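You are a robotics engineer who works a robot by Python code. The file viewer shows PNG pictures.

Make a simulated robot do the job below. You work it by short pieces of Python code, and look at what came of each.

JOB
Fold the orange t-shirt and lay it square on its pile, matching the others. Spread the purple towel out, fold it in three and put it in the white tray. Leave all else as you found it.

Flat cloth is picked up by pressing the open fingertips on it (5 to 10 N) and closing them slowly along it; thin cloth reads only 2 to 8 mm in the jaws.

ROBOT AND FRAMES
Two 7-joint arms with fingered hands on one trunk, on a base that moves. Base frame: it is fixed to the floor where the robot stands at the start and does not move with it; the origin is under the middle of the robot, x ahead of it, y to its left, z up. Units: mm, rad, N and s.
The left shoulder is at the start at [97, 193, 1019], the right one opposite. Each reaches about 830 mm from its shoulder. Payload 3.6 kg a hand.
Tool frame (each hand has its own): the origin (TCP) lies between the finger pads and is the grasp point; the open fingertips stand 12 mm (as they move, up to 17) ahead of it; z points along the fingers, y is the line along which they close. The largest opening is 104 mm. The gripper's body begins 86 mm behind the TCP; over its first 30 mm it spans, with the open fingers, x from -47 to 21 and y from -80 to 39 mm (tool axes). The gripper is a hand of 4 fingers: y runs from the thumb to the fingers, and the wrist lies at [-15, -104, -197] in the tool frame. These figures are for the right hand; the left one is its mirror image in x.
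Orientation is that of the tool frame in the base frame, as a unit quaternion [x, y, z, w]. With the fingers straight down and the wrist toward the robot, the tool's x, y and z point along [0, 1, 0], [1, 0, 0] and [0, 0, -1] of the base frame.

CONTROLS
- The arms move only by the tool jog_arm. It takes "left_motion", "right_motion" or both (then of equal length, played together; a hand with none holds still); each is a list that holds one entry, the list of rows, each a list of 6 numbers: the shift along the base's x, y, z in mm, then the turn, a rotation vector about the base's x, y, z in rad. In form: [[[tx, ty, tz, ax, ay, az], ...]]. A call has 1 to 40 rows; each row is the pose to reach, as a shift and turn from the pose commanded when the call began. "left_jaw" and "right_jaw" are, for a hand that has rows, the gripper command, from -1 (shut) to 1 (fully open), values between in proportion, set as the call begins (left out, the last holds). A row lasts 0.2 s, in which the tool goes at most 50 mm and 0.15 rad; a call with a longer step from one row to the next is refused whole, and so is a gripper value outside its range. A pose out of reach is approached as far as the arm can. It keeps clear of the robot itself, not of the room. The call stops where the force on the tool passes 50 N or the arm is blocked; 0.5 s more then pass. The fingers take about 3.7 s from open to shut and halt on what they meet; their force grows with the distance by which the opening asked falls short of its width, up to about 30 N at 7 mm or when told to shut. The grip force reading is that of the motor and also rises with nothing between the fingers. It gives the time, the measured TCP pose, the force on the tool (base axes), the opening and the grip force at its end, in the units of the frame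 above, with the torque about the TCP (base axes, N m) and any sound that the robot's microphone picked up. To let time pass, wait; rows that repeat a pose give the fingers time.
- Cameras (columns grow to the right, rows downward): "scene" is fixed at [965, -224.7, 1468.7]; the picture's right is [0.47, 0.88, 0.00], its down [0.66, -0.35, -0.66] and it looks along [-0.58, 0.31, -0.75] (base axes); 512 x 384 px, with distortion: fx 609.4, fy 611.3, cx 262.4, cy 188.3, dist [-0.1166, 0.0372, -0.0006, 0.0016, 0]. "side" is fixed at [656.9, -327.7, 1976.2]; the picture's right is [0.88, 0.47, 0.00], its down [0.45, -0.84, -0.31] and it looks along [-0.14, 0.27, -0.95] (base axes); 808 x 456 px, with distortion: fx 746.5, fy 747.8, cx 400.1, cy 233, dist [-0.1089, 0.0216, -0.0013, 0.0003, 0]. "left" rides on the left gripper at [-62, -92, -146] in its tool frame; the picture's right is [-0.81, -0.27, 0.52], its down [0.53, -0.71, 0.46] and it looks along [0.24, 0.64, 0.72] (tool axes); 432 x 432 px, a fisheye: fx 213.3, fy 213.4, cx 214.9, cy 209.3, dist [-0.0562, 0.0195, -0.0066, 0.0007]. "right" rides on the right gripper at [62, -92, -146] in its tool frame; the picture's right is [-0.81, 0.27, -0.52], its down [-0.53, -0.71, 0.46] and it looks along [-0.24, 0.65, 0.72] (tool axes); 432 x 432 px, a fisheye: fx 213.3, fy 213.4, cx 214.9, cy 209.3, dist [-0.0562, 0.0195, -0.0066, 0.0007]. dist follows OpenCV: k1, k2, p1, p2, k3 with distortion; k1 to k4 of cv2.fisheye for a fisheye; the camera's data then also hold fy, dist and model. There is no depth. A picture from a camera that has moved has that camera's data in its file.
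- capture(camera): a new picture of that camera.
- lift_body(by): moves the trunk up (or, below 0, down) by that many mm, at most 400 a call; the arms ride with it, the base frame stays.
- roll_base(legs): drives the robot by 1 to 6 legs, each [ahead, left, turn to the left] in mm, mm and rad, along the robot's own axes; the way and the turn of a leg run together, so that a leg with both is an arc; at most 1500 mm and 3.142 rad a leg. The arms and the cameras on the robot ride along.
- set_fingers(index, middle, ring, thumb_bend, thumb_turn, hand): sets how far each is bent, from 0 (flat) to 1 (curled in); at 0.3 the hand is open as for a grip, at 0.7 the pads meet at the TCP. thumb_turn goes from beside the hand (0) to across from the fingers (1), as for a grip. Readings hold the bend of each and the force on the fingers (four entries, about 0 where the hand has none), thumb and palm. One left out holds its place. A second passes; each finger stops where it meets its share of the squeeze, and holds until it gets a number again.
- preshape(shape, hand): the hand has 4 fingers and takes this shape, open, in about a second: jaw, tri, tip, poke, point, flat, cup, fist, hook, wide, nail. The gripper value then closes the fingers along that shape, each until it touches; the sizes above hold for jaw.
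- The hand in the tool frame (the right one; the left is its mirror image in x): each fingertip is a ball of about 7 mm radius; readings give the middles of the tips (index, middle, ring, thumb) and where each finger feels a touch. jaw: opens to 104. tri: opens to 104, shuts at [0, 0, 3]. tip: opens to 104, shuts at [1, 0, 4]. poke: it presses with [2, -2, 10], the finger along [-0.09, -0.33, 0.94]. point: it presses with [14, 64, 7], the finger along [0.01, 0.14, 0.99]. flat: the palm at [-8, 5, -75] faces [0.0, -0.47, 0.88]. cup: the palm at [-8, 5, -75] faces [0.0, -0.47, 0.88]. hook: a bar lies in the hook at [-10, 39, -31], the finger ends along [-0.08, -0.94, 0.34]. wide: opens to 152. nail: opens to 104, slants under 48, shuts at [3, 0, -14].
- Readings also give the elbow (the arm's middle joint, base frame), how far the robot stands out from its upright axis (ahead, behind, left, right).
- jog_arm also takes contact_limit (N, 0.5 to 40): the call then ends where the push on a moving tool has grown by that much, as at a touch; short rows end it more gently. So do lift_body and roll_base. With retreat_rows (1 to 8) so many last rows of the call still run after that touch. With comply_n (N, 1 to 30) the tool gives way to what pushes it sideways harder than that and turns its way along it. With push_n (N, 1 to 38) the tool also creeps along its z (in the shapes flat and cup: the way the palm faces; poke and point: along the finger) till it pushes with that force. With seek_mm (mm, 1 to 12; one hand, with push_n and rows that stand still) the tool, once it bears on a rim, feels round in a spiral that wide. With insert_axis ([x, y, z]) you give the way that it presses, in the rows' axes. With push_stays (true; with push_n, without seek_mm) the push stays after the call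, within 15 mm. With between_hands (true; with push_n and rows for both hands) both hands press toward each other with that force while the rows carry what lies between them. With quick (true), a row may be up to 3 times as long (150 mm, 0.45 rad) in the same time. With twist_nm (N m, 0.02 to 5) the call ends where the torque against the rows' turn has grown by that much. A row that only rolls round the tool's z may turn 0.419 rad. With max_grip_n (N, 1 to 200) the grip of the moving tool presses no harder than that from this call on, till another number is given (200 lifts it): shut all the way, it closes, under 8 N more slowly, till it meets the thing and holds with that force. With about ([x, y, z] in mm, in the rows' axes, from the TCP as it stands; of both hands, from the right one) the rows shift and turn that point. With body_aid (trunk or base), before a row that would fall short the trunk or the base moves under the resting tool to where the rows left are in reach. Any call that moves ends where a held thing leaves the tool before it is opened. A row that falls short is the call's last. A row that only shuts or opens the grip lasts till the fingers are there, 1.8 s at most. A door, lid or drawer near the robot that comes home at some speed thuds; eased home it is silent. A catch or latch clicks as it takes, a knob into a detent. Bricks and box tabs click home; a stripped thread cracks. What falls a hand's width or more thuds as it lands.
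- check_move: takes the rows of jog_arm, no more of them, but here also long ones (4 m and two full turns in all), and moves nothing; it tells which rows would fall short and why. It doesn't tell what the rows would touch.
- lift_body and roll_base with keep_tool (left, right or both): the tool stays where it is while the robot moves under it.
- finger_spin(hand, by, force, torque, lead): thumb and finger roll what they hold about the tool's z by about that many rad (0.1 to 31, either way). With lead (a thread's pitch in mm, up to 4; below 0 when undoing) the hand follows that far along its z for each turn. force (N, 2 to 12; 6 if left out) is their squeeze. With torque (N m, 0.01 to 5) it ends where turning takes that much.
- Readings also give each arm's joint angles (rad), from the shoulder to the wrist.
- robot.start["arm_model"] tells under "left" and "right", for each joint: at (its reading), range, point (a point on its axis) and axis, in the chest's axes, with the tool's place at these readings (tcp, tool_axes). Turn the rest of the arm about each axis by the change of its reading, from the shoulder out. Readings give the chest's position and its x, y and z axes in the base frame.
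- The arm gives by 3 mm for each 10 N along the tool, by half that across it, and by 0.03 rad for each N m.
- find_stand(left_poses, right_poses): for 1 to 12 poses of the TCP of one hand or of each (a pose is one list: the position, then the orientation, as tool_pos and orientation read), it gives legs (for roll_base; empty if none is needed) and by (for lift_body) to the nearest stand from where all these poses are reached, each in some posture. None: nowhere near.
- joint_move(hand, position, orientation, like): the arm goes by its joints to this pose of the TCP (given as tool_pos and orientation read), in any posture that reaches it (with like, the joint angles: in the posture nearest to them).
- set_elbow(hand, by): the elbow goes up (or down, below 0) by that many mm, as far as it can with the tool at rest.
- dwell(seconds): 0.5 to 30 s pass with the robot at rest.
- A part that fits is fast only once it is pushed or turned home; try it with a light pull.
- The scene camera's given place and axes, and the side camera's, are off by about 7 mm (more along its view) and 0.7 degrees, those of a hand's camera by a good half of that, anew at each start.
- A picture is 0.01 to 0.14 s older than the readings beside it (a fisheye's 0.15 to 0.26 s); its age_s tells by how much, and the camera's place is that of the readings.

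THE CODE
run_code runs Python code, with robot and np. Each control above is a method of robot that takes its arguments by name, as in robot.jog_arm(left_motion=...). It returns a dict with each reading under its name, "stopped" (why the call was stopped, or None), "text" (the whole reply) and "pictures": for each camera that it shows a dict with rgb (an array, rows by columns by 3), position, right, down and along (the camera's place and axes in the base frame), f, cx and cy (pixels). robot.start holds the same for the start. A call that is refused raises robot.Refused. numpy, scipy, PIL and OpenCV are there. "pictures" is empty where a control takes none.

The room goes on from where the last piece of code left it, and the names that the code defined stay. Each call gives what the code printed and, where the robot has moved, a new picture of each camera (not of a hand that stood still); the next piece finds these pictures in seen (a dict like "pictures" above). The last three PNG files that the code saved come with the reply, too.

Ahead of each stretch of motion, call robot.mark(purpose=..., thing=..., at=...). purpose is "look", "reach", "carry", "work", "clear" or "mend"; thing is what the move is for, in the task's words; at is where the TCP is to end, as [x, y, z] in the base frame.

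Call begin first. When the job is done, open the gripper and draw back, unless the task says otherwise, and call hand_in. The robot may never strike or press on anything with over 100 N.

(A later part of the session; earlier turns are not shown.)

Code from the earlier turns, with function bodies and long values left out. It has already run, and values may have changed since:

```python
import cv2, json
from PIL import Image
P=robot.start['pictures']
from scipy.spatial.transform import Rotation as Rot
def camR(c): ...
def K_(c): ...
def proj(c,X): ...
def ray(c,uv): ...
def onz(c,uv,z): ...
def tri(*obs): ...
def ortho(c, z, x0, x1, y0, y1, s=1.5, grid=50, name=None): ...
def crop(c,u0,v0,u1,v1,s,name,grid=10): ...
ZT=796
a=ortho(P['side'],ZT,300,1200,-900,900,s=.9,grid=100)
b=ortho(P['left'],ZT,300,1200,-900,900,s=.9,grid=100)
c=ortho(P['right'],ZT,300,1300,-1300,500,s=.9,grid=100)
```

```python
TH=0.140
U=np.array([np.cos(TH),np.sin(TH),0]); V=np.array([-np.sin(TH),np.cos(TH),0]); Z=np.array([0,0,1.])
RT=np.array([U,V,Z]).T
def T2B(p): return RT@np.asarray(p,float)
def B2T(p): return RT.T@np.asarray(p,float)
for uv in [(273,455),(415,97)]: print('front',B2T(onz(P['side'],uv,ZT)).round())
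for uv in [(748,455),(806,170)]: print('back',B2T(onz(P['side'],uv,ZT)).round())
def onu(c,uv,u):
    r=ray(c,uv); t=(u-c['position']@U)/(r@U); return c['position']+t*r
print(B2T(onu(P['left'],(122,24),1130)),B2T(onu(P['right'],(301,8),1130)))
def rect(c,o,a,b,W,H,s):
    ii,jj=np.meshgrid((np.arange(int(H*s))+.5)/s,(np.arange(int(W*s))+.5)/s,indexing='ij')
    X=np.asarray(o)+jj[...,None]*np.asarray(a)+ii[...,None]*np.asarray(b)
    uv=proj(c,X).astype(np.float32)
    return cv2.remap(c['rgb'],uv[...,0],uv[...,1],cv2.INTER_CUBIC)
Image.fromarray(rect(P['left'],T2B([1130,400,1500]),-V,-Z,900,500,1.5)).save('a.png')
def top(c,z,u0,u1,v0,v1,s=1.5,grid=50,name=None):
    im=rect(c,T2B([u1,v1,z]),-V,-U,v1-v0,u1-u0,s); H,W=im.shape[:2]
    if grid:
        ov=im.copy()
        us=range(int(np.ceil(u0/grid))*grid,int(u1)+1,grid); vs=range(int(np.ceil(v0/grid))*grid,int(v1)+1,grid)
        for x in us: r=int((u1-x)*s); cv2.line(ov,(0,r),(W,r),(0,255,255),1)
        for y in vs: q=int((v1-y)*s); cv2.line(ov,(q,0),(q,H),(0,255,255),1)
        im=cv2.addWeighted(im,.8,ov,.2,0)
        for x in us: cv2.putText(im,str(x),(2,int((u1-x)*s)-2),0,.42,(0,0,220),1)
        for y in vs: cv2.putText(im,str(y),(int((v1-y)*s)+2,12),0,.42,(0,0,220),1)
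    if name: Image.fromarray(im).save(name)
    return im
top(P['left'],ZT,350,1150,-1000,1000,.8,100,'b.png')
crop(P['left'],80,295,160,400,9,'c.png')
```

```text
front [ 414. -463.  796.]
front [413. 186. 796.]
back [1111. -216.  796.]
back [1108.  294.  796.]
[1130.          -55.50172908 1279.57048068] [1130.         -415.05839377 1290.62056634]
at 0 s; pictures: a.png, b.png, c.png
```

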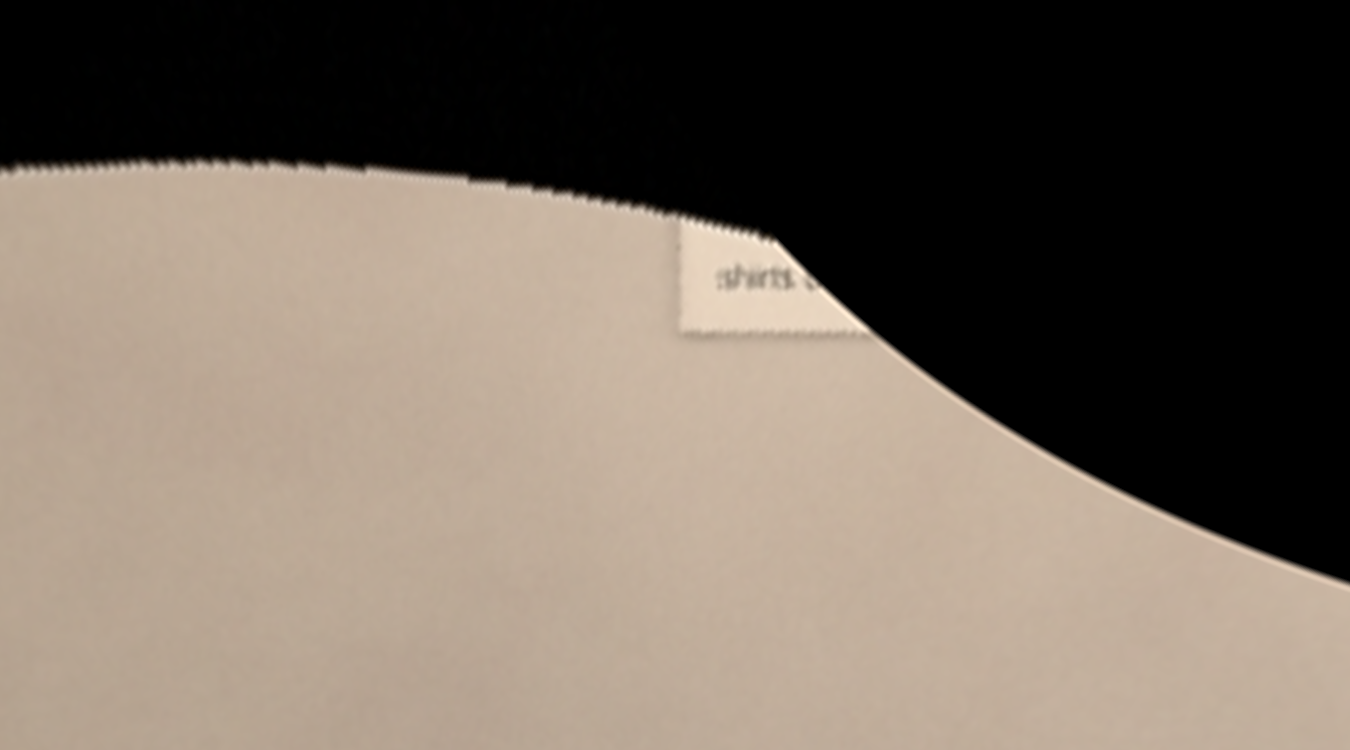

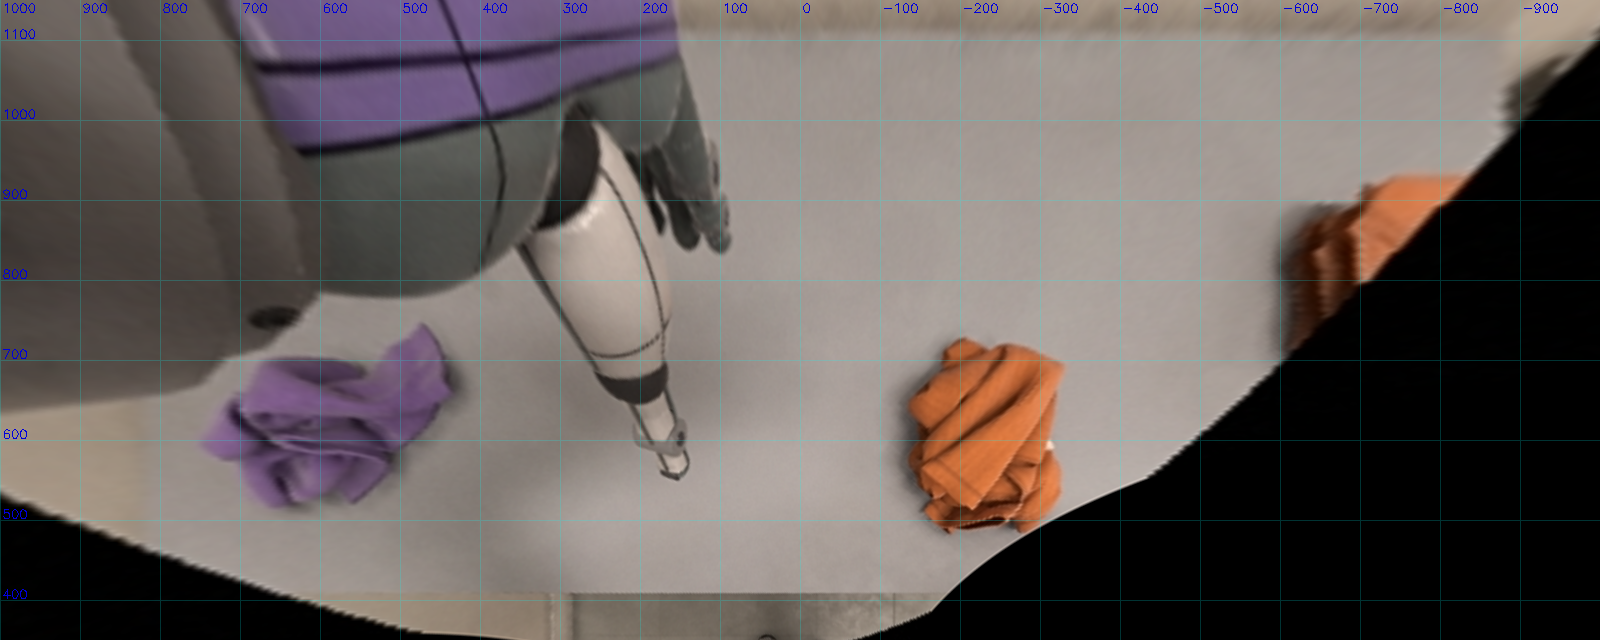

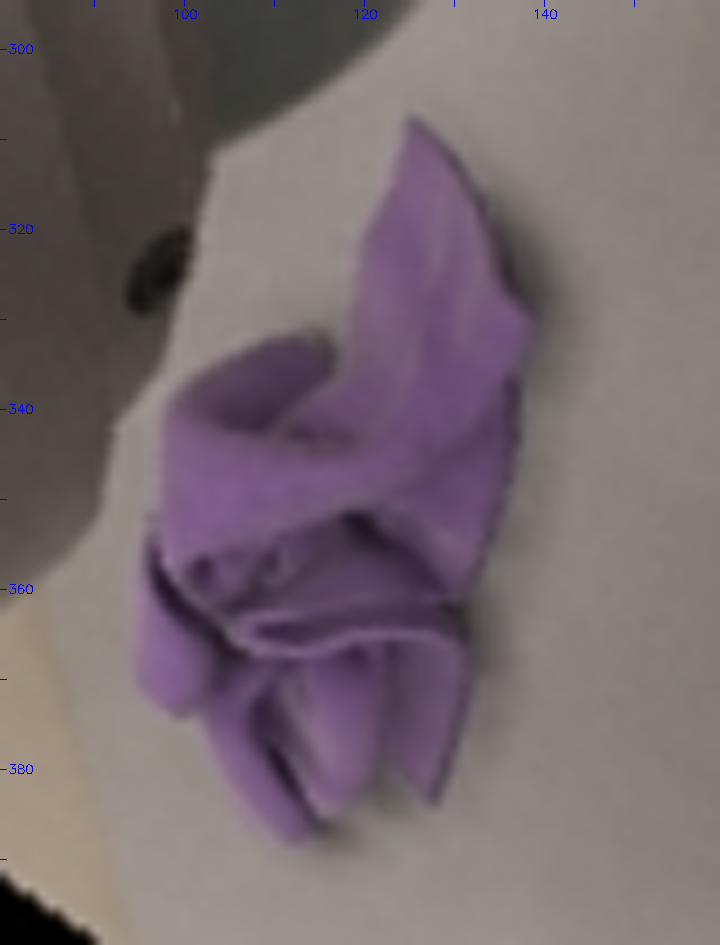

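```python
R0=np.array([[0,1,0],[1,0,0],[0,0,-1.]]).T  # fingers down, wrist toward robot (table frame)
def ori(yaw=0,pitch=0,roll=0):
    # table frame: yaw about z (left +); pitch + = fingertips swing forward; roll about forward axis
    return RT@Rot.from_euler('z',yaw).as_matrix()@Rot.from_euler('y',-pitch).as_matrix()@Rot.from_euler('x',roll).as_matrix()@R0
def pose(p,R): return list(T2B(p))+list(Rot.from_matrix(R).as_quat())
L=[pose(p,ori()) for p in [(480,200,810),(950,200,810),(700,-100,810),(700,300,810),(600,200,1350)]]
Rr=[pose(p,ori()) for p in [(480,-200,810),(950,-200,810),(700,100,810),(700,-300,810),(600,-200,1350)]]
r=robot.find_stand(left_poses=L,right_poses=Rr); print(r)
r=robot.find_stand(left_poses=L[:4],right_poses=Rr[:4]); print(r)
print([m for m in dir(robot) if not m.startswith('_')])
```

```text
{'stopped': None, 'text': 'legs: None\nby: None', 'legs': None, 'by': None, 'pictures': {}}
{'stopped': None, 'text': 'legs: None\nby: None', 'legs': None, 'by': None, 'pictures': {}}
['Refused', 'start']
at 0 s; pictures: scene, side
```

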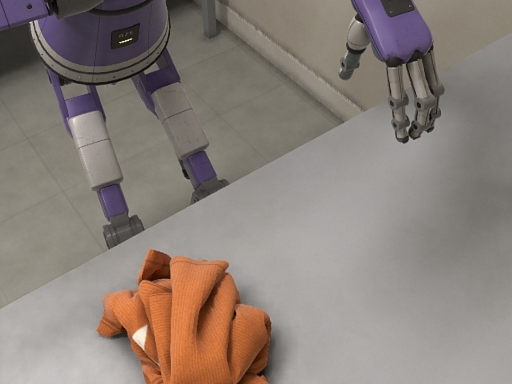

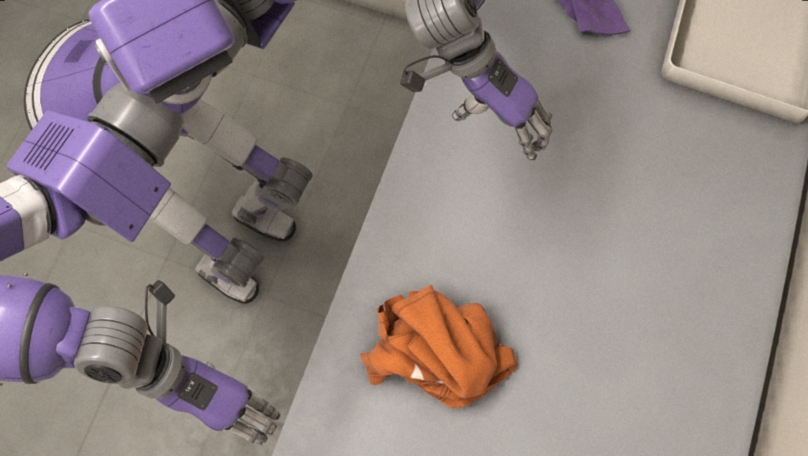

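```python
S=robot.start
def cur(h,s=None):
    s=s or S
    return np.array(s[h+'_tool_pos'],float),Rot.from_quat(s[h+'_orientation']).as_matrix()
def rowto(h,pB,R):
    p0,Rc=cur(h)
    return [float(x) for x in list(np.asarray(pB)-p0)+list(Rot.from_matrix(R@Rc.T).as_rotvec())]
def chk(h,pB,R):
    r=robot.check_move(**{h+'_motion':[[rowto(h,pB,R)]]}); return r
r=chk('left',[800,200,810],R0); print(r)
for p in [(350,200,810),(400,200,810),(700,200,810),(750,200,810),(600,-100,810),(600,-200,810),(500,200,1350),(500,200,1250)]:
    print(p,chk('left',p,R0)['text'])
```

```text
{'stopped': None, 'text': 'every row is in reach\nleft fingertips at the last pose, as now bent (base frame): [[858.0, 194.0, 807.0], [859.0, 211.0, 806.0], [860.0, 228.0, 810.0], [741.0, 200.0, 808.0]]', 'every row is in reach': '', 'left fingertips at the last pose, as now bent (base frame)': [[858.0, 194.0, 807.0], [859.0, 211.0, 806.0], [860.0, 228.0, 810.0], [741.0, 200.0, 808.0]], 'pictures': {}}
(350, 200, 810) left hand would fall short: row 1 (row 1: joint 4 at its end (1 is at the shoulder); short by 120.0 mm and 0.0 rad; the last pose is in reach with the trunk moved by 200.0 mm; with body_aid the robot looks for a place from which the rows are in reach)
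left fingertips at the last pose, as now bent (base frame): [[408.0, 194.0, 807.0], [409.0, 211.0, 806.0], [410.0, 228.0, 810.0], [291.0, 200.0, 808.0]]
(400, 200, 810) left hand would fall short: row 1 (row 1: joint 4 at its end (1 is at the shoulder); short by 67.0 mm and 0.0 rad; the last pose is in reach with the trunk moved by 100.0 mm; with body_aid the robot looks for a place from which the rows are in reach)
left fingertips at the last pose, as now bent (base frame): [[458.0, 194.0, 807.0], [459.0, 211.0, 806.0], [460.0, 228.0, 810.0], [341.0, 200.0, 808.0]]
(700, 200, 810) every row is in reach
left fingertips at the last pose, as now bent (base frame): [[758.0, 194.0, 807.0], [759.0, 211.0, 806.0], [760.0, 228.0, 810.0], [641.0, 200.0, 808.0]]
(750, 200, 810) every row is in reach
left fingertips at the last pose, as now bent (base frame): [[808.0, 194.0, 807.0], [809.0, 211.0, 806.0], [810.0, 228.0, 810.0], [691.0, 200.0, 808.0]]
(600, -100, 810) every row is in reach
left fingertips at the last pose, as now bent (base frame): [[658.0, -106.0, 807.0], [659.0, -89.0, 806.0], [660.0, -72.0, 810.0], [541.0, -100.0, 808.0]]
(600, -200, 810) every row is in reach
left fingertips at the last pose, as now bent (base frame): [[658.0, -206.0, 807.0], [659.0, -189.0, 806.0], [660.0, -172.0, 810.0], [541.0, -200.0, 808.0]]
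(500, 200, 1350) left hand would fall short: row 1 (row 1: joint 1, 6 at its end (1 is at the shoulder); short by 93.0 mm and 0.0 rad; the last pose is in reach with the trunk moved by 100.0 mm; with body_aid the robot looks for a place from which the rows are in reach)
left fingertips at the last pose, as now bent (base frame): [[558.0, 194.0, 1347.0], [559.0, 211.0, 1346.0], [560.0, 228.0, 1350.0], [441.0, 200.0, 1348.0]]
(500, 200, 1250) every row is in reach
left fingertips at the last pose, as now bent (base frame): [[558.0, 194.0, 1247.0], [559.0, 211.0, 1246.0], [560.0, 228.0, 1250.0], [441.0, 200.0, 1248.0]]
at 0 s; pictures: scene, side
```

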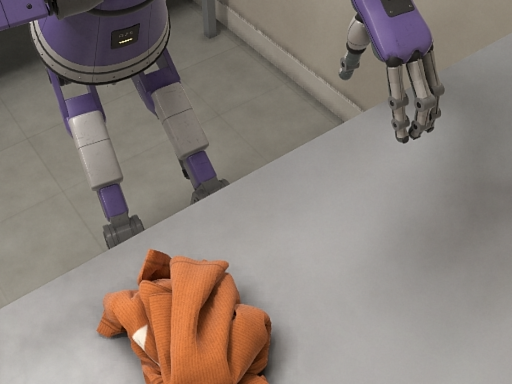

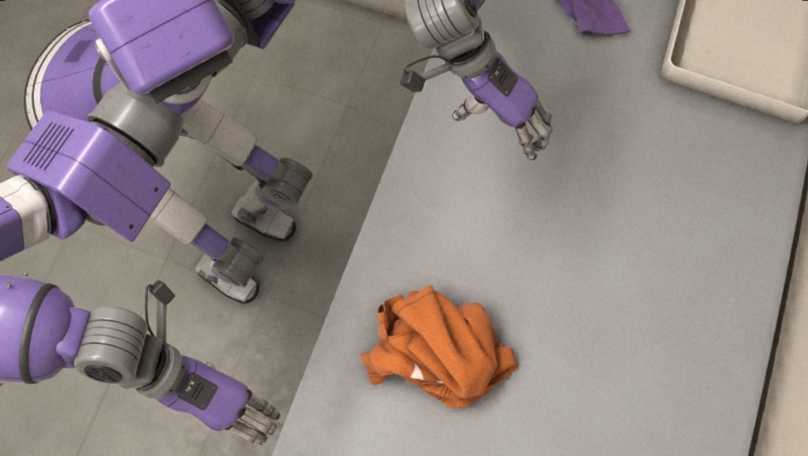

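```python
AM=robot.start['arm_model']
def fk(h,q,s=None):
    s=s or S; m=AM[h]
    Rm=np.eye(3); t=np.zeros(3); pts=[]
    for i in range(7):
        a=np.array(m['axis'][i]); a=a/np.linalg.norm(a); p=np.array(m['point'][i])
        pts.append(Rm@p+t)
        Ri=Rot.from_rotvec(a*(q[i]-m['at'][i])).as_matrix()
        t=t+Rm@(p-Ri@p); Rm=Rm@Ri
    C=np.array(s['chest axes']).T; c=np.array(s['chest position'])
    return C@(Rm@np.array(m['tcp'])+t)+c, C@Rm@np.array(m['tool_axes']).T, [C@p+c for p in pts]
for h in ('left','right'):
    p,R,pts=fk(h,S[h+'_joint angles']); print(p.round(),R.round(2).tolist(),np.round(pts).tolist())
crop(P['left'],320,120,432,245,9,'a.png')
crop(P['side'],365,275,475,385,9,'b.png')
```

```text
[ 559.  142. 1023.] [[0.0, 1.0, 0.0], [1.0, -0.0, -0.0], [-0.0, 0.0, -1.0]] [[97.0, 125.0, 1019.0], [97.0, 193.0, 1019.0], [163.0, 256.0, 1035.0], [334.0, 385.0, 1088.0], [389.0, 322.0, 1136.0], [455.0, 158.0, 1220.0], [488.0, 157.0, 1176.0]]
[ 413. -346.  964.] [[0.0, 1.0, -0.0], [1.0, -0.0, 0.0], [0.0, -0.0, -1.0]] [[97.0, -125.0, 1019.0], [97.0, -193.0, 1019.0], [69.0, -265.0, 1071.0], [33.0, -441.0, 1199.0], [129.0, -430.0, 1198.0], [308.0, -362.0, 1161.0], [341.0, -361.0, 1117.0]]
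at 0 s; pictures: a.png, b.png
```

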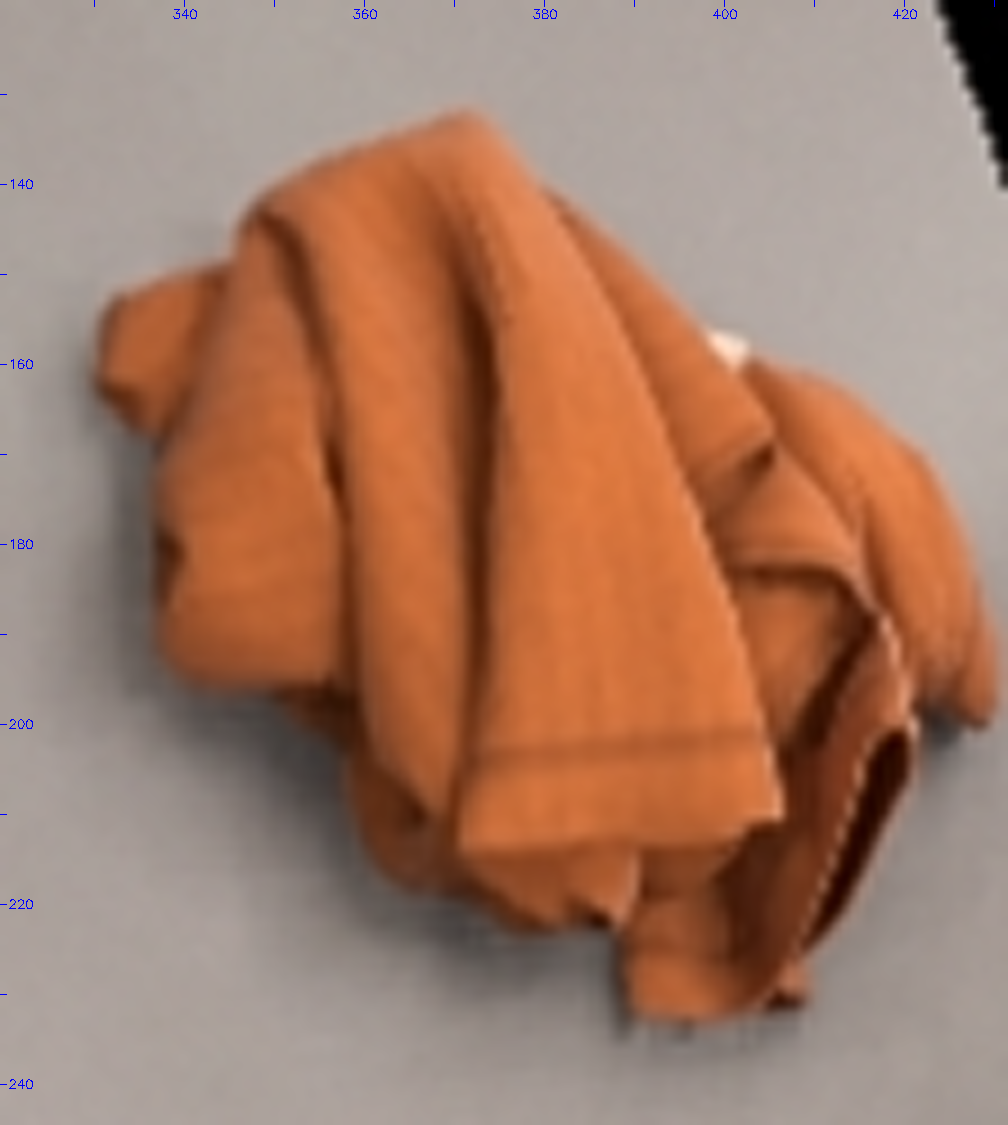

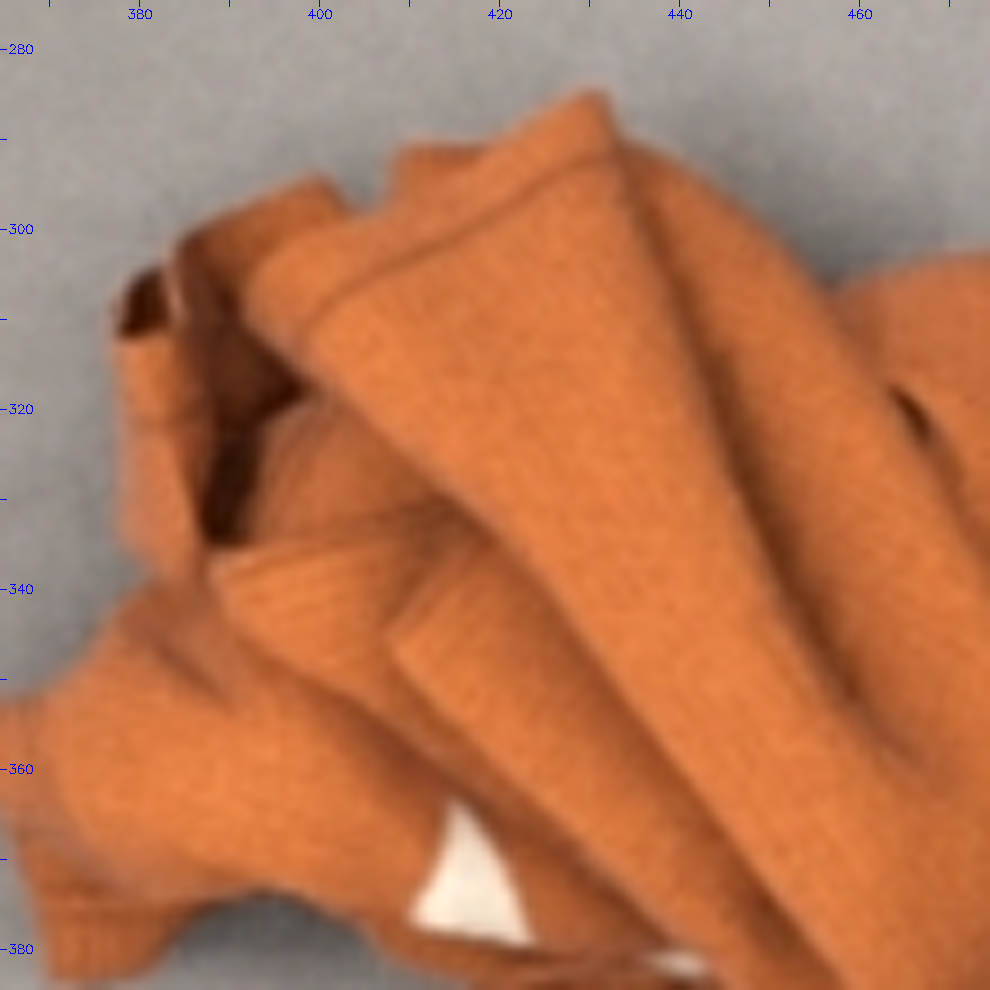

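```python
def st(r,show=True):
    global S
    S=r
    if show:
        if r.get('stopped'): print('STOPPED:',r['stopped'])
        for h in ('left','right'):
            if h+'_tool_pos' in r:
                print(h,'T',B2T(r[h+'_tool_pos']).round(1),'F',(RT.T@np.array(r[h+'_force'])).round(1),'w',r[h+'_gripper_width'],'g',r[h+'_gripper_force'],'ff',r[h+'_finger forces'])
        print('t',r.get('time'),'base',r.get('robot x, y, heading'),'chest',r.get('chest position'),r.get('trunk travel left (down, up)'))
        for k in r:
            if 'sound' in k or 'heard' in k: print(k,r[k])
    return r
robot.mark(purpose='reach',thing='orange t-shirt',at=[640,220,1170])
r=st(robot.lift_body(by=150))
r=st(robot.roll_base(legs=[[100,7,0.142]]))
print(r['text'])
```

```text
left T [ 574.    62.8 1171.7] F [ 0.2  0.3 -0.1] w 103.7 g 0.1 ff [0.0, 0.0, 0.0, 0.0, 0.0, 0.0]
right T [ 360.6 -400.9 1113.3] F [-0.2 -0.2 -0.2] w 103.7 g 0.1 ff [0.0, 0.1, 0.1, 0.0, 0.0, 0.1]
t 2.5 base [0.7, 1.3, -0.002] chest [53.9, -0.1, 1172.7] [-396.0, 140.0]
left T [ 661.3  141.9 1173. ] F [-0.  -0.1 -0.1] w 103.7 g 0.0 ff [0.0, 0.0, 0.0, 0.0, 0.0, 0.0]
right T [ 514.7 -346.9 1114.4] F [ 0.1 -0.2 -0.1] w 103.7 g 0.0 ff [0.1, 0.1, 0.1, 0.0, 0.0, 0.1]
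t 4.2 base [103.1, 14.7, 0.141] chest [154.3, 21.2, 1172.7] [-397.0, 140.0]
time: 4.2
left_tool_pos: [635.0, 232.8, 1173.0]
left_orientation: [0.655, 0.755, 0.002, -0.001]
left_force: [0.0, -0.1, -0.1]
left_moment: [0.0, 0.0, 0.0]
left_gripper_width: 103.7
left_gripper_force: 0.0
left_shape: jaw
left_bend: [0.3, 0.3, 0.3, 0.3, 0.97]
left_finger forces: [0.0, 0.0, 0.0, 0.0, 0.0, 0.0]
left_fingertips: [[-5.6, 57.6, 3.3], [11.1, 58.6, 3.6], [28.1, 60.1, -0.2], [-0.4, -58.9, 2.0]]
left_joint angles: [2.019, 0.55, -0.785, 1.716, 1.002, -1.965, 0.812]
left_elbow: [400.0, 397.0, 1170.0]
right_tool_pos: [558.1, -271.7, 1114.4]
right_orientation: [0.656, 0.755, 0.002, 0.0]
right_force: [0.1, -0.2, -0.1]
right_moment: [0.03, 0.01, 0.02]
right_gripper_width: 103.7
right_gripper_force: 0.0
right_shape: jaw
right_bend: [0.3, 0.3, 0.3, 0.3, 0.97]
right_finger forces: [0.1, 0.1, 0.1, 0.0, 0.0, 0.1]
right_fingertips: [[6.1, 57.7, 3.3], [-10.8, 59.1, 4.4], [-28.8, 59.3, -0.2], [0.1, -58.6, 2.4]]
right_joint angles: [0.951, 1.955, -0.129, 2.194, 1.705, -1.086, 0.604]
right_elbow: [216.0, -458.0, 1278.0]
trunk travel left (down, up): [-397.0, 140.0]
robot x, y, heading: [103.1, 14.7, 0.141]
stands out: [640.0, 260.0, 420.0, 560.0]
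chest position: [154.3, 21.2, 1172.7]
chest axes: [[0.8702, 0.1225, -0.4772], [-0.1394, 0.9902, 0.0001], [0.4725, 0.0664, 0.8788]]
at 4 s; pictures: scene, right, left, side
```

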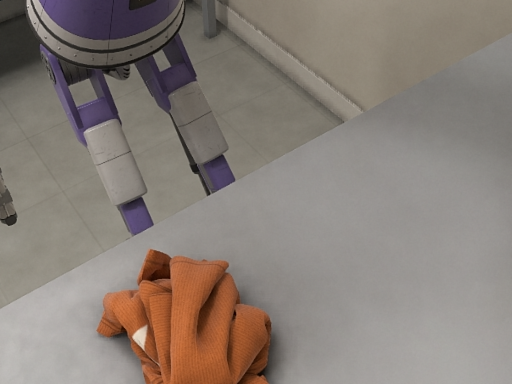

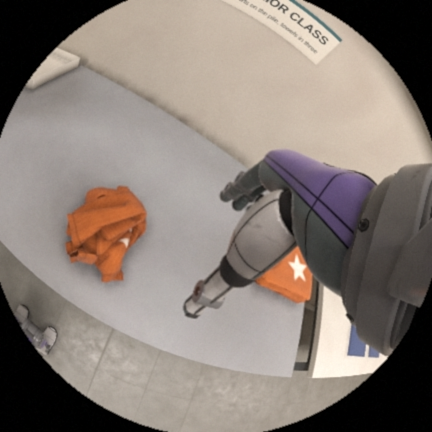

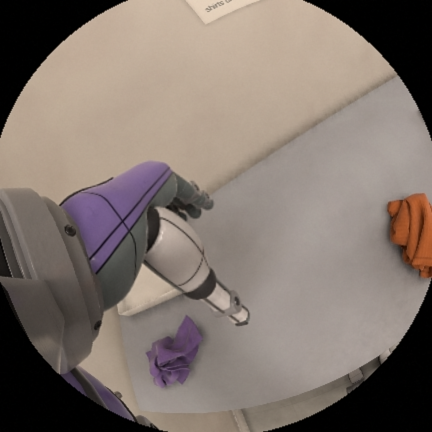

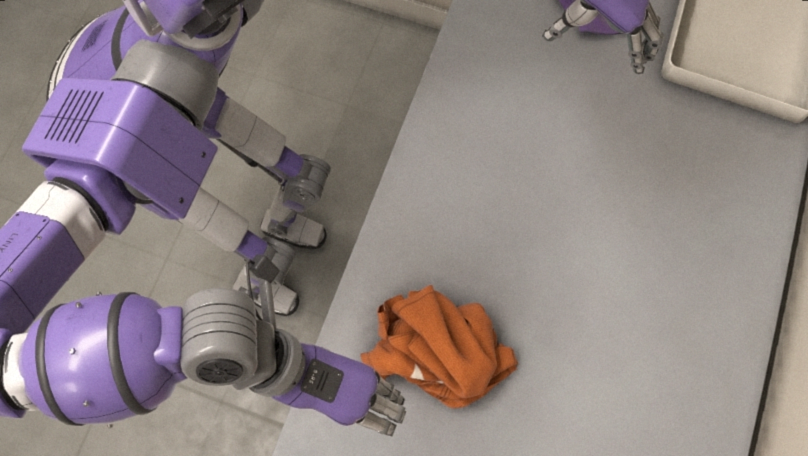

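```python
P1=dict(seen)
Image.fromarray(rect(P1['right'],T2B([1130,0,1500]),-V,-Z,500,280,2.4)).save('a.png')
top(P1['right'],ZT+45,400,1100,-1100,-450,1.5,50,'b.png')
top(P1['right'],ZT+50,430,780,-400,-50,3,50,'c.png')
```

```text
at 4 s; pictures: a.png, b.png, c.png
```

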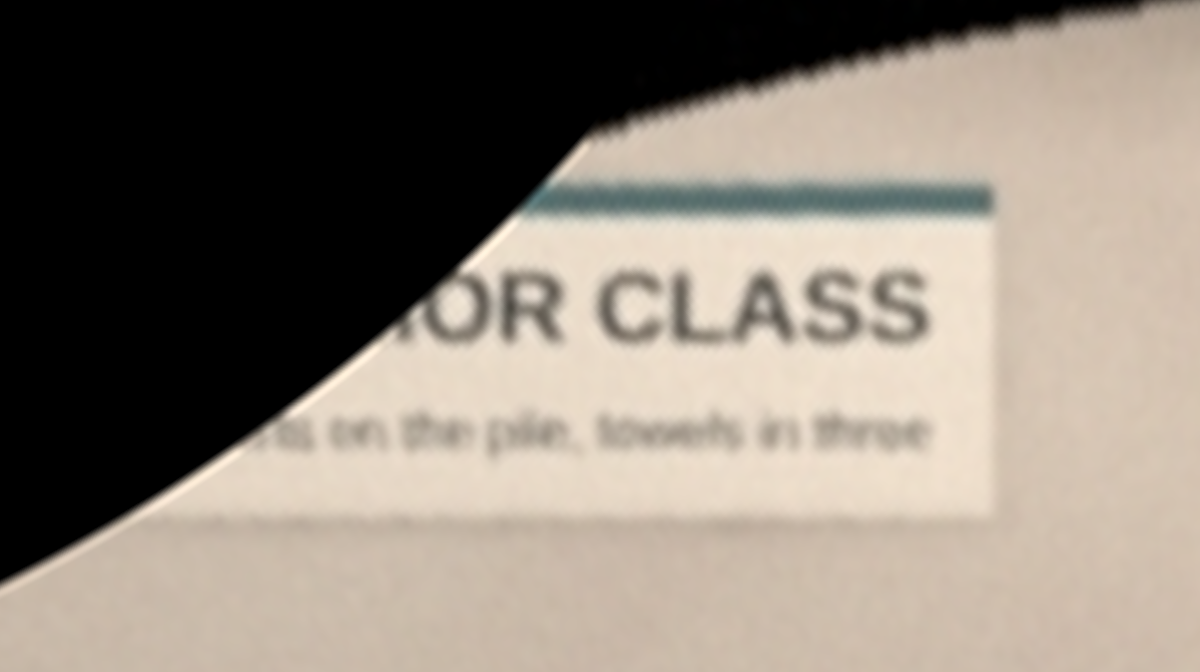

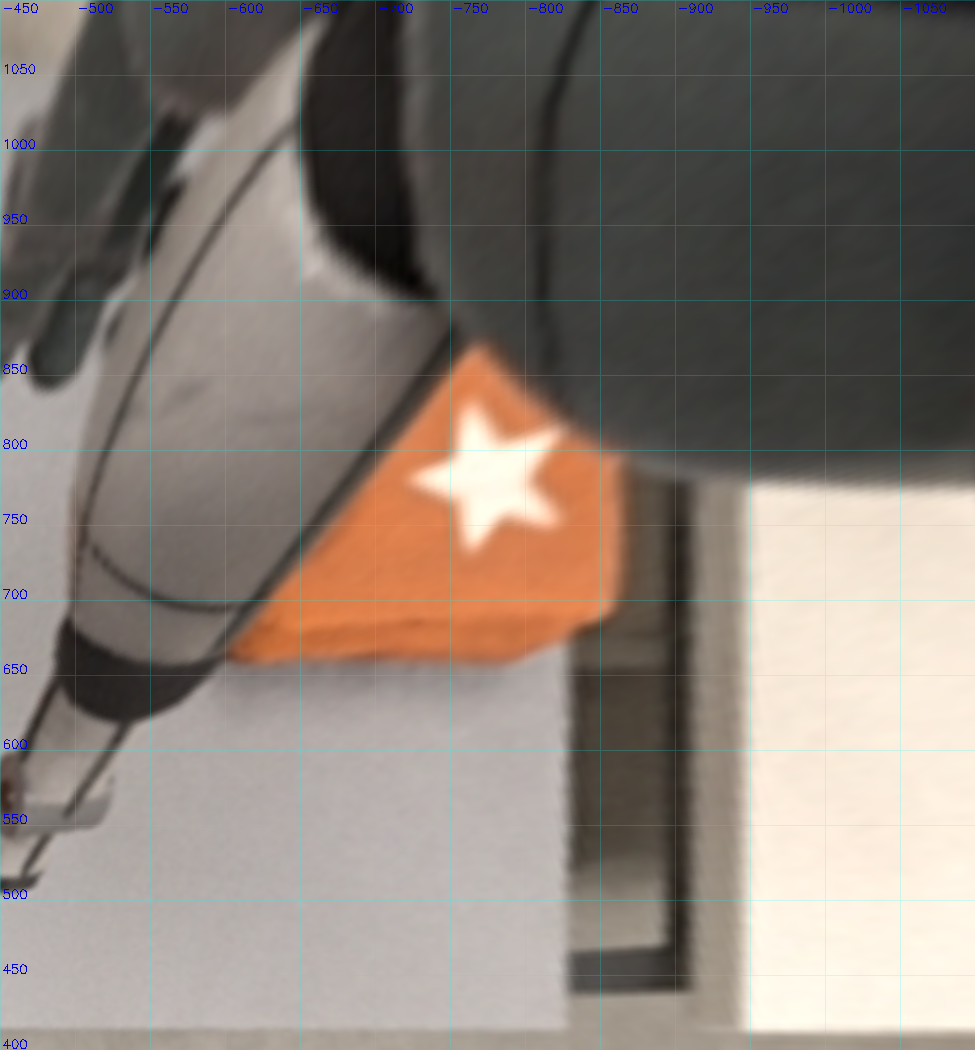

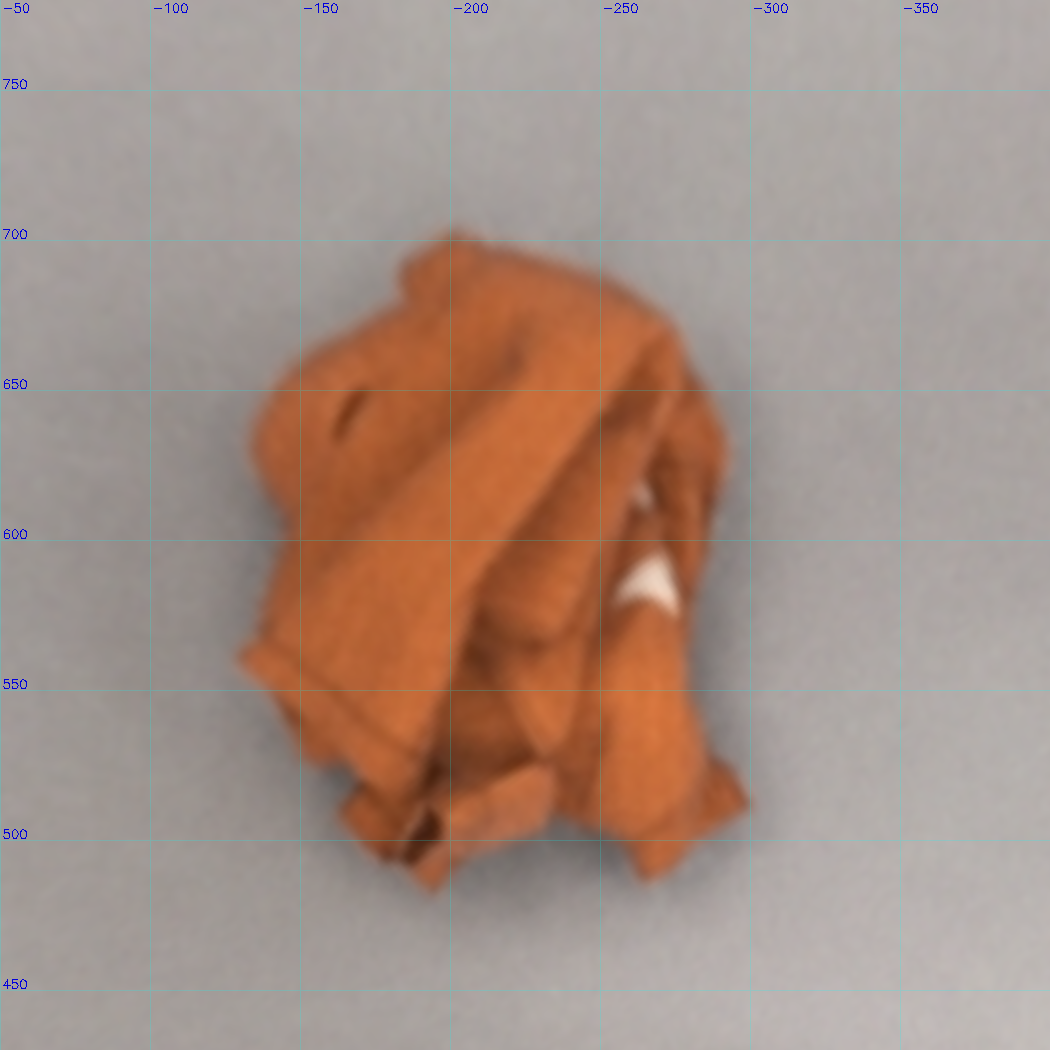

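```python
from scipy.spatial.transform import Slerp
from scipy.interpolate import PchipInterpolator
def curT(h): p,R=cur(h); return B2T(p),R
def _dense(h,wps,smooth=True):
    p0,Rc=cur(h); ps=[p0]; Rs=[Rc]
    for w in wps:
        if isinstance(w,tuple) and len(w)==2: p,R=w
        else: p,R=w,None
        ps.append(T2B(p)); Rs.append(Rs[-1] if R is None else R)
    return np.array(ps),Rs
def plan(step=40,rstep=.12,smooth=True,hold=0,ease=True,nmin=1,**hands):
    D={h:_dense(h,w) for h,w in hands.items()}
    n=len(next(iter(D.values()))[0]); 
    seg=np.zeros(n-1)
    for h,(ps,Rs) in D.items():
        assert len(ps)==n
        for i in range(n-1):
            seg[i]=max(seg[i],np.linalg.norm(ps[i+1]-ps[i])/step,Rot.from_matrix(Rs[i+1]@Rs[i].T).magnitude()/rstep,1e-3)
    tk=np.r_[0,np.cumsum(seg)]
    tt=np.linspace(0,tk[-1],801); PP={}; 
    for h,(ps,Rs) in D.items():
        pos=PchipInterpolator(tk,ps)(tt) if (smooth and n>2) else np.stack([np.interp(tt,tk,ps[:,k]) for k in range(3)],1)
        PP[h]=(pos,Slerp(tk,Rot.from_matrix(Rs))(np.clip(tt,0,tk[-1])))
    ds=np.zeros(800)
    for h,(pos,rot) in PP.items():
        ds=np.maximum(ds,np.maximum(np.linalg.norm(np.diff(pos,axis=0),axis=1)/step,(rot[1:]*rot[:-1].inv()).magnitude()/rstep))
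    s=np.r_[0,np.cumsum(ds)]; L=s[-1]
    N=max(int(np.ceil(L))+(1 if ease and L>1.5 else 0),nmin,1)
    w=np.ones(N)
    if ease and N>2: w[0]=w[-1]=.5
    sk=np.cumsum(w)/w.sum()*L
    out={}
    for h,(pos,rot) in PP.items():
        ti=np.interp(sk,s,tt); 
        pk=np.stack([np.interp(ti,tt,pos[:,k]) for k in range(3)],1); rk=Slerp(tk,Rot.from_matrix(D[h][1]))(np.clip(ti,0,tk[-1]))
        p0,Rc=cur(h)
        rows=[[float(x) for x in np.r_[pk[i]-p0,(rk[i]*Rot.from_matrix(Rc).inv()).as_rotvec()]] for i in range(N)]
        rows+= [rows[-1]]*hold
        out[h+'_motion']=[rows]
    return out
def ok(m,quiet=False):
    t=robot.check_move(**m)['text']
    good=t.startswith('every row')
    if not good or not quiet: print('CHECK:',len(next(iter(m.values()))[0]),'rows',[l for l in t.split('\n') if 'fingertips' not in l])
    return good
def go(m,force=False,show=True,**kw):
    if not force and not ok(m,True): raise RuntimeError('not in reach')
    return st(robot.jog_arm(**m,**kw),show)
def jaw(w): return float(np.clip(w/52-1,-1,1))
def mark(purpose,thing,pT): robot.mark(purpose=purpose,thing=thing,at=[float(x) for x in T2B(pT).round()])
SH='orange t-shirt'; TW='purple towel'
print(B2T(tri((P['side'],(430.5,285)),(P['scene'],(227.5,263)),(P['left'],(371,213.5)))[0]))
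print(B2T(tri((P['side'],(392,306)),(P['scene'],(171,258)),(P['left'],(406,210)))[0]))
m=plan(left=[((560,-120,985),ori(-.67))])
ok(m)
```

```text
[ 552.68111374 -137.06387751  839.        ]
[ 507.27310718 -190.55081929  841.3       ]
CHECK: 10 rows ['every row is in reach']
at 4 s; pictures: scene, side
```

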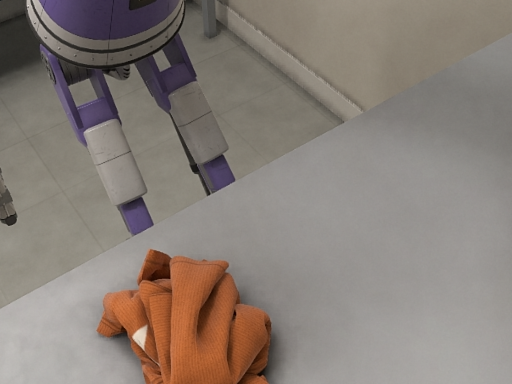

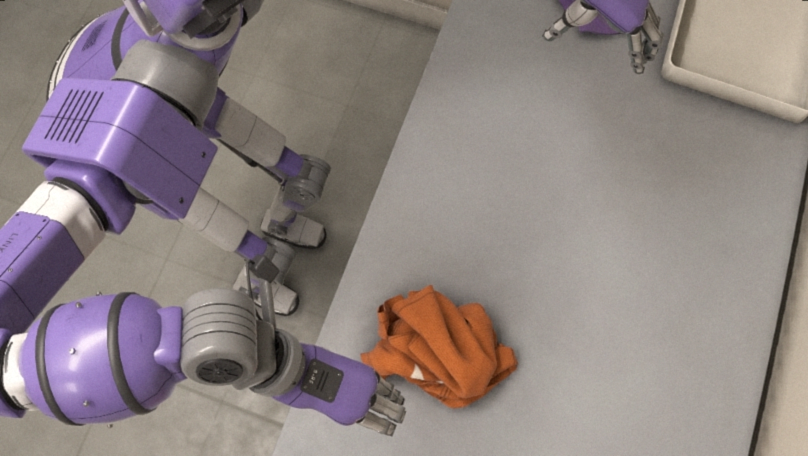

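```python
mark('reach',SH,(540,-110,945))
go(plan(left=[((540,-110,945),ori(-.67))]),left_jaw=jaw(70))
c=robot.capture(camera='left')['pictures']['left']; PL1=c
crop(c,170,80,400,310,5,'a.png')
```

```text
left T [ 540.4 -110.3  944.4] F [-0.1  0.3  0. ] w 72.2 g 0.1 ff [0.0, 0.0, 0.0, 0.0, 0.0, 0.0]
right T [ 515.5 -346.8 1114.4] F [-0.2  0.   0.1] w 103.7 g 0.1 ff [0.0, 0.0, 0.0, 0.1, 0.0, 0.0]
t 6.8 base [103.3, 14.8, 0.141] chest [155.0, 21.4, 1173.0] [-397.0, 140.0]
at 7 s; pictures: scene, left, side, a.png
```

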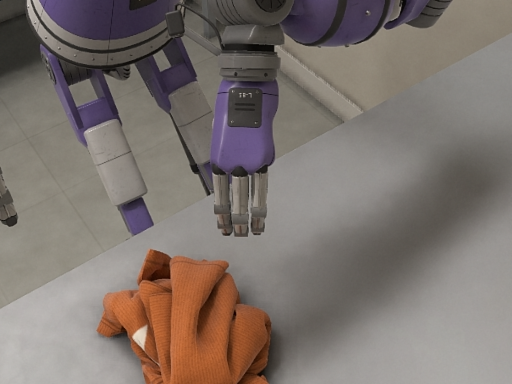

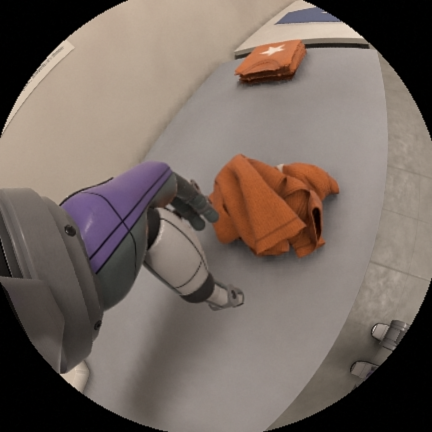

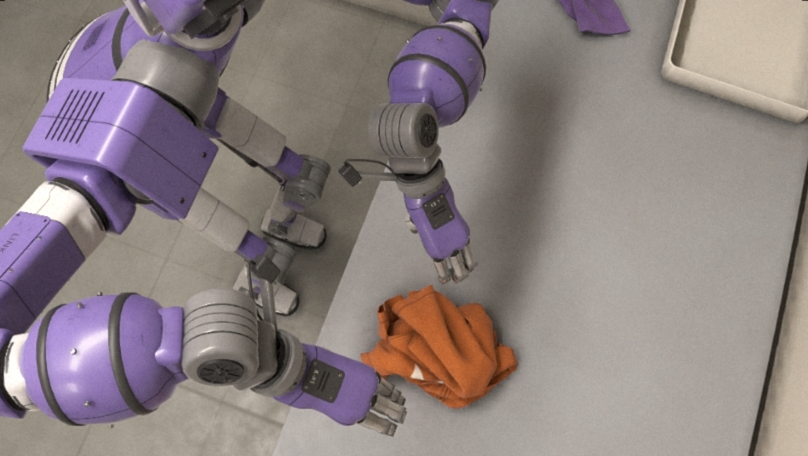

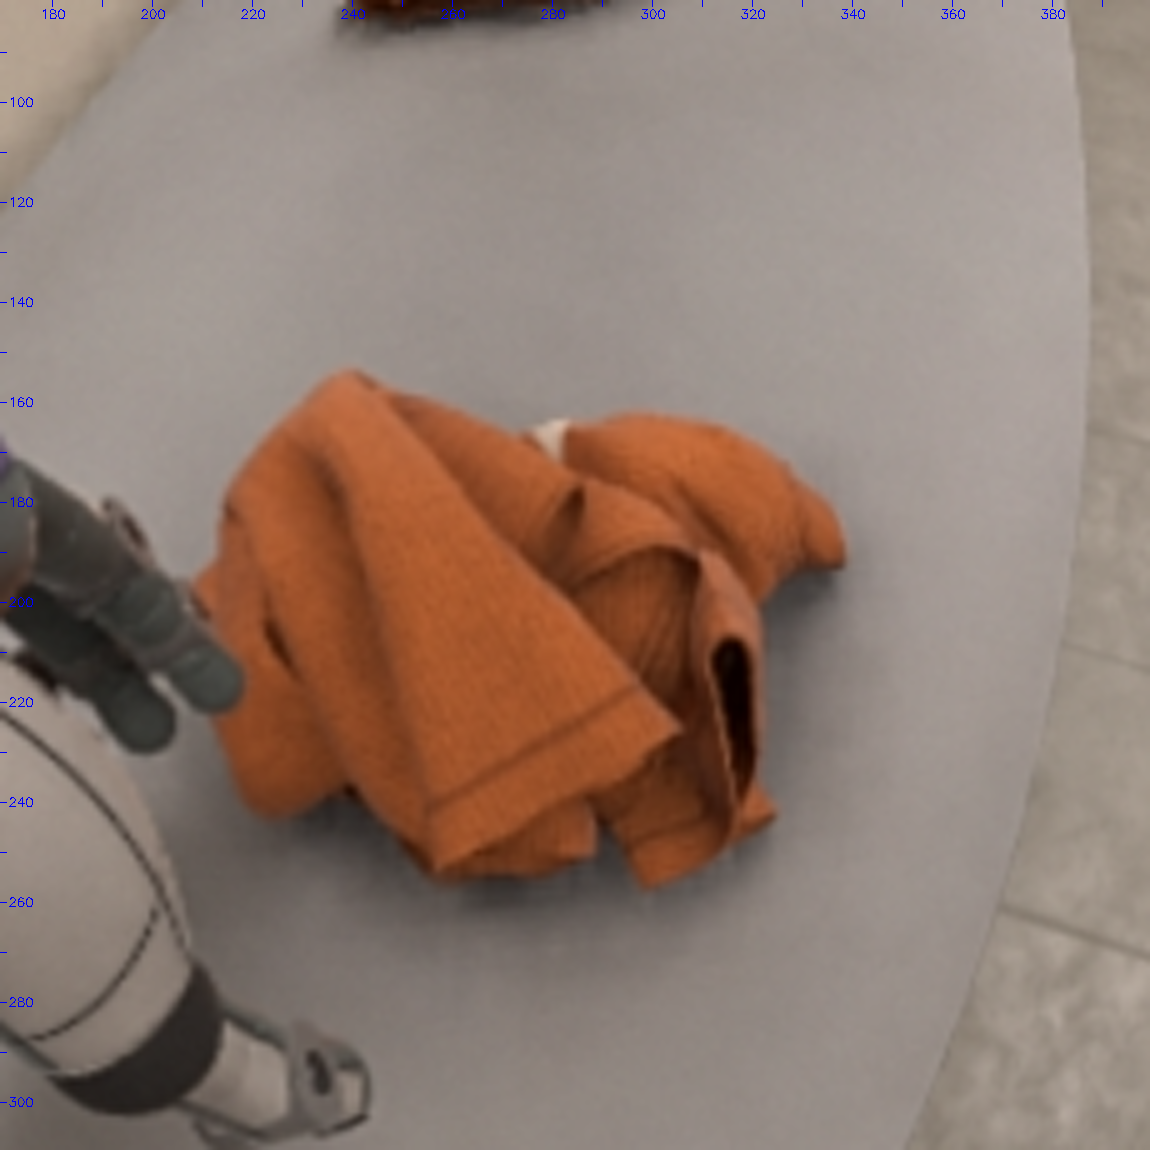

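```python
def triT(*o):
    X,e=tri(*o); return B2T(X).round(1),e
print('hemL',triT((P['side'],(430.5,285)),(P['scene'],(227.5,263)),(P['left'],(371,213.5)),(PL1,(257,253))))
print('hemR',triT((P['side'],(392,306)),(P['scene'],(171,258)),(P['left'],(406,210)),(PL1,(305,225))))
print('hemL',triT((P['right'],(80,110)),(P['left'],(371,213.5)),(PL1,(257,253))))
print('hemL',triT((P['side'],(430.5,285)),(P['scene'],(227.5,263))))
print('hemR',triT((P['side'],(392,306)),(P['scene'],(171,258))))
crop(PL1,225,25,320,95,11,'a.png')
top(PL1,ZT+65,600,950,-900,-520,2.5,50,'b.png')
crop(P1['right'],245,235,325,310,11,'c.png')
```

```text
hemL (array([ 553.1, -136.5,  839.6]), [0.8, 4.8, 2.7, 2.2])
hemR (array([ 507.2, -190.4,  841. ]), [1.9, 5.2, 3.2, 0.5])
hemL (array([ 553.7, -133.3,  849.2]), [6.4, 3.7, 3.7])
hemL (array([ 553.6, -140.4,  846.2]), [1.8, 1.8])
hemR (array([ 509.3, -193.8,  850.6]), [2.5, 2.5])
at 7 s; pictures: a.png, b.png, c.png
```

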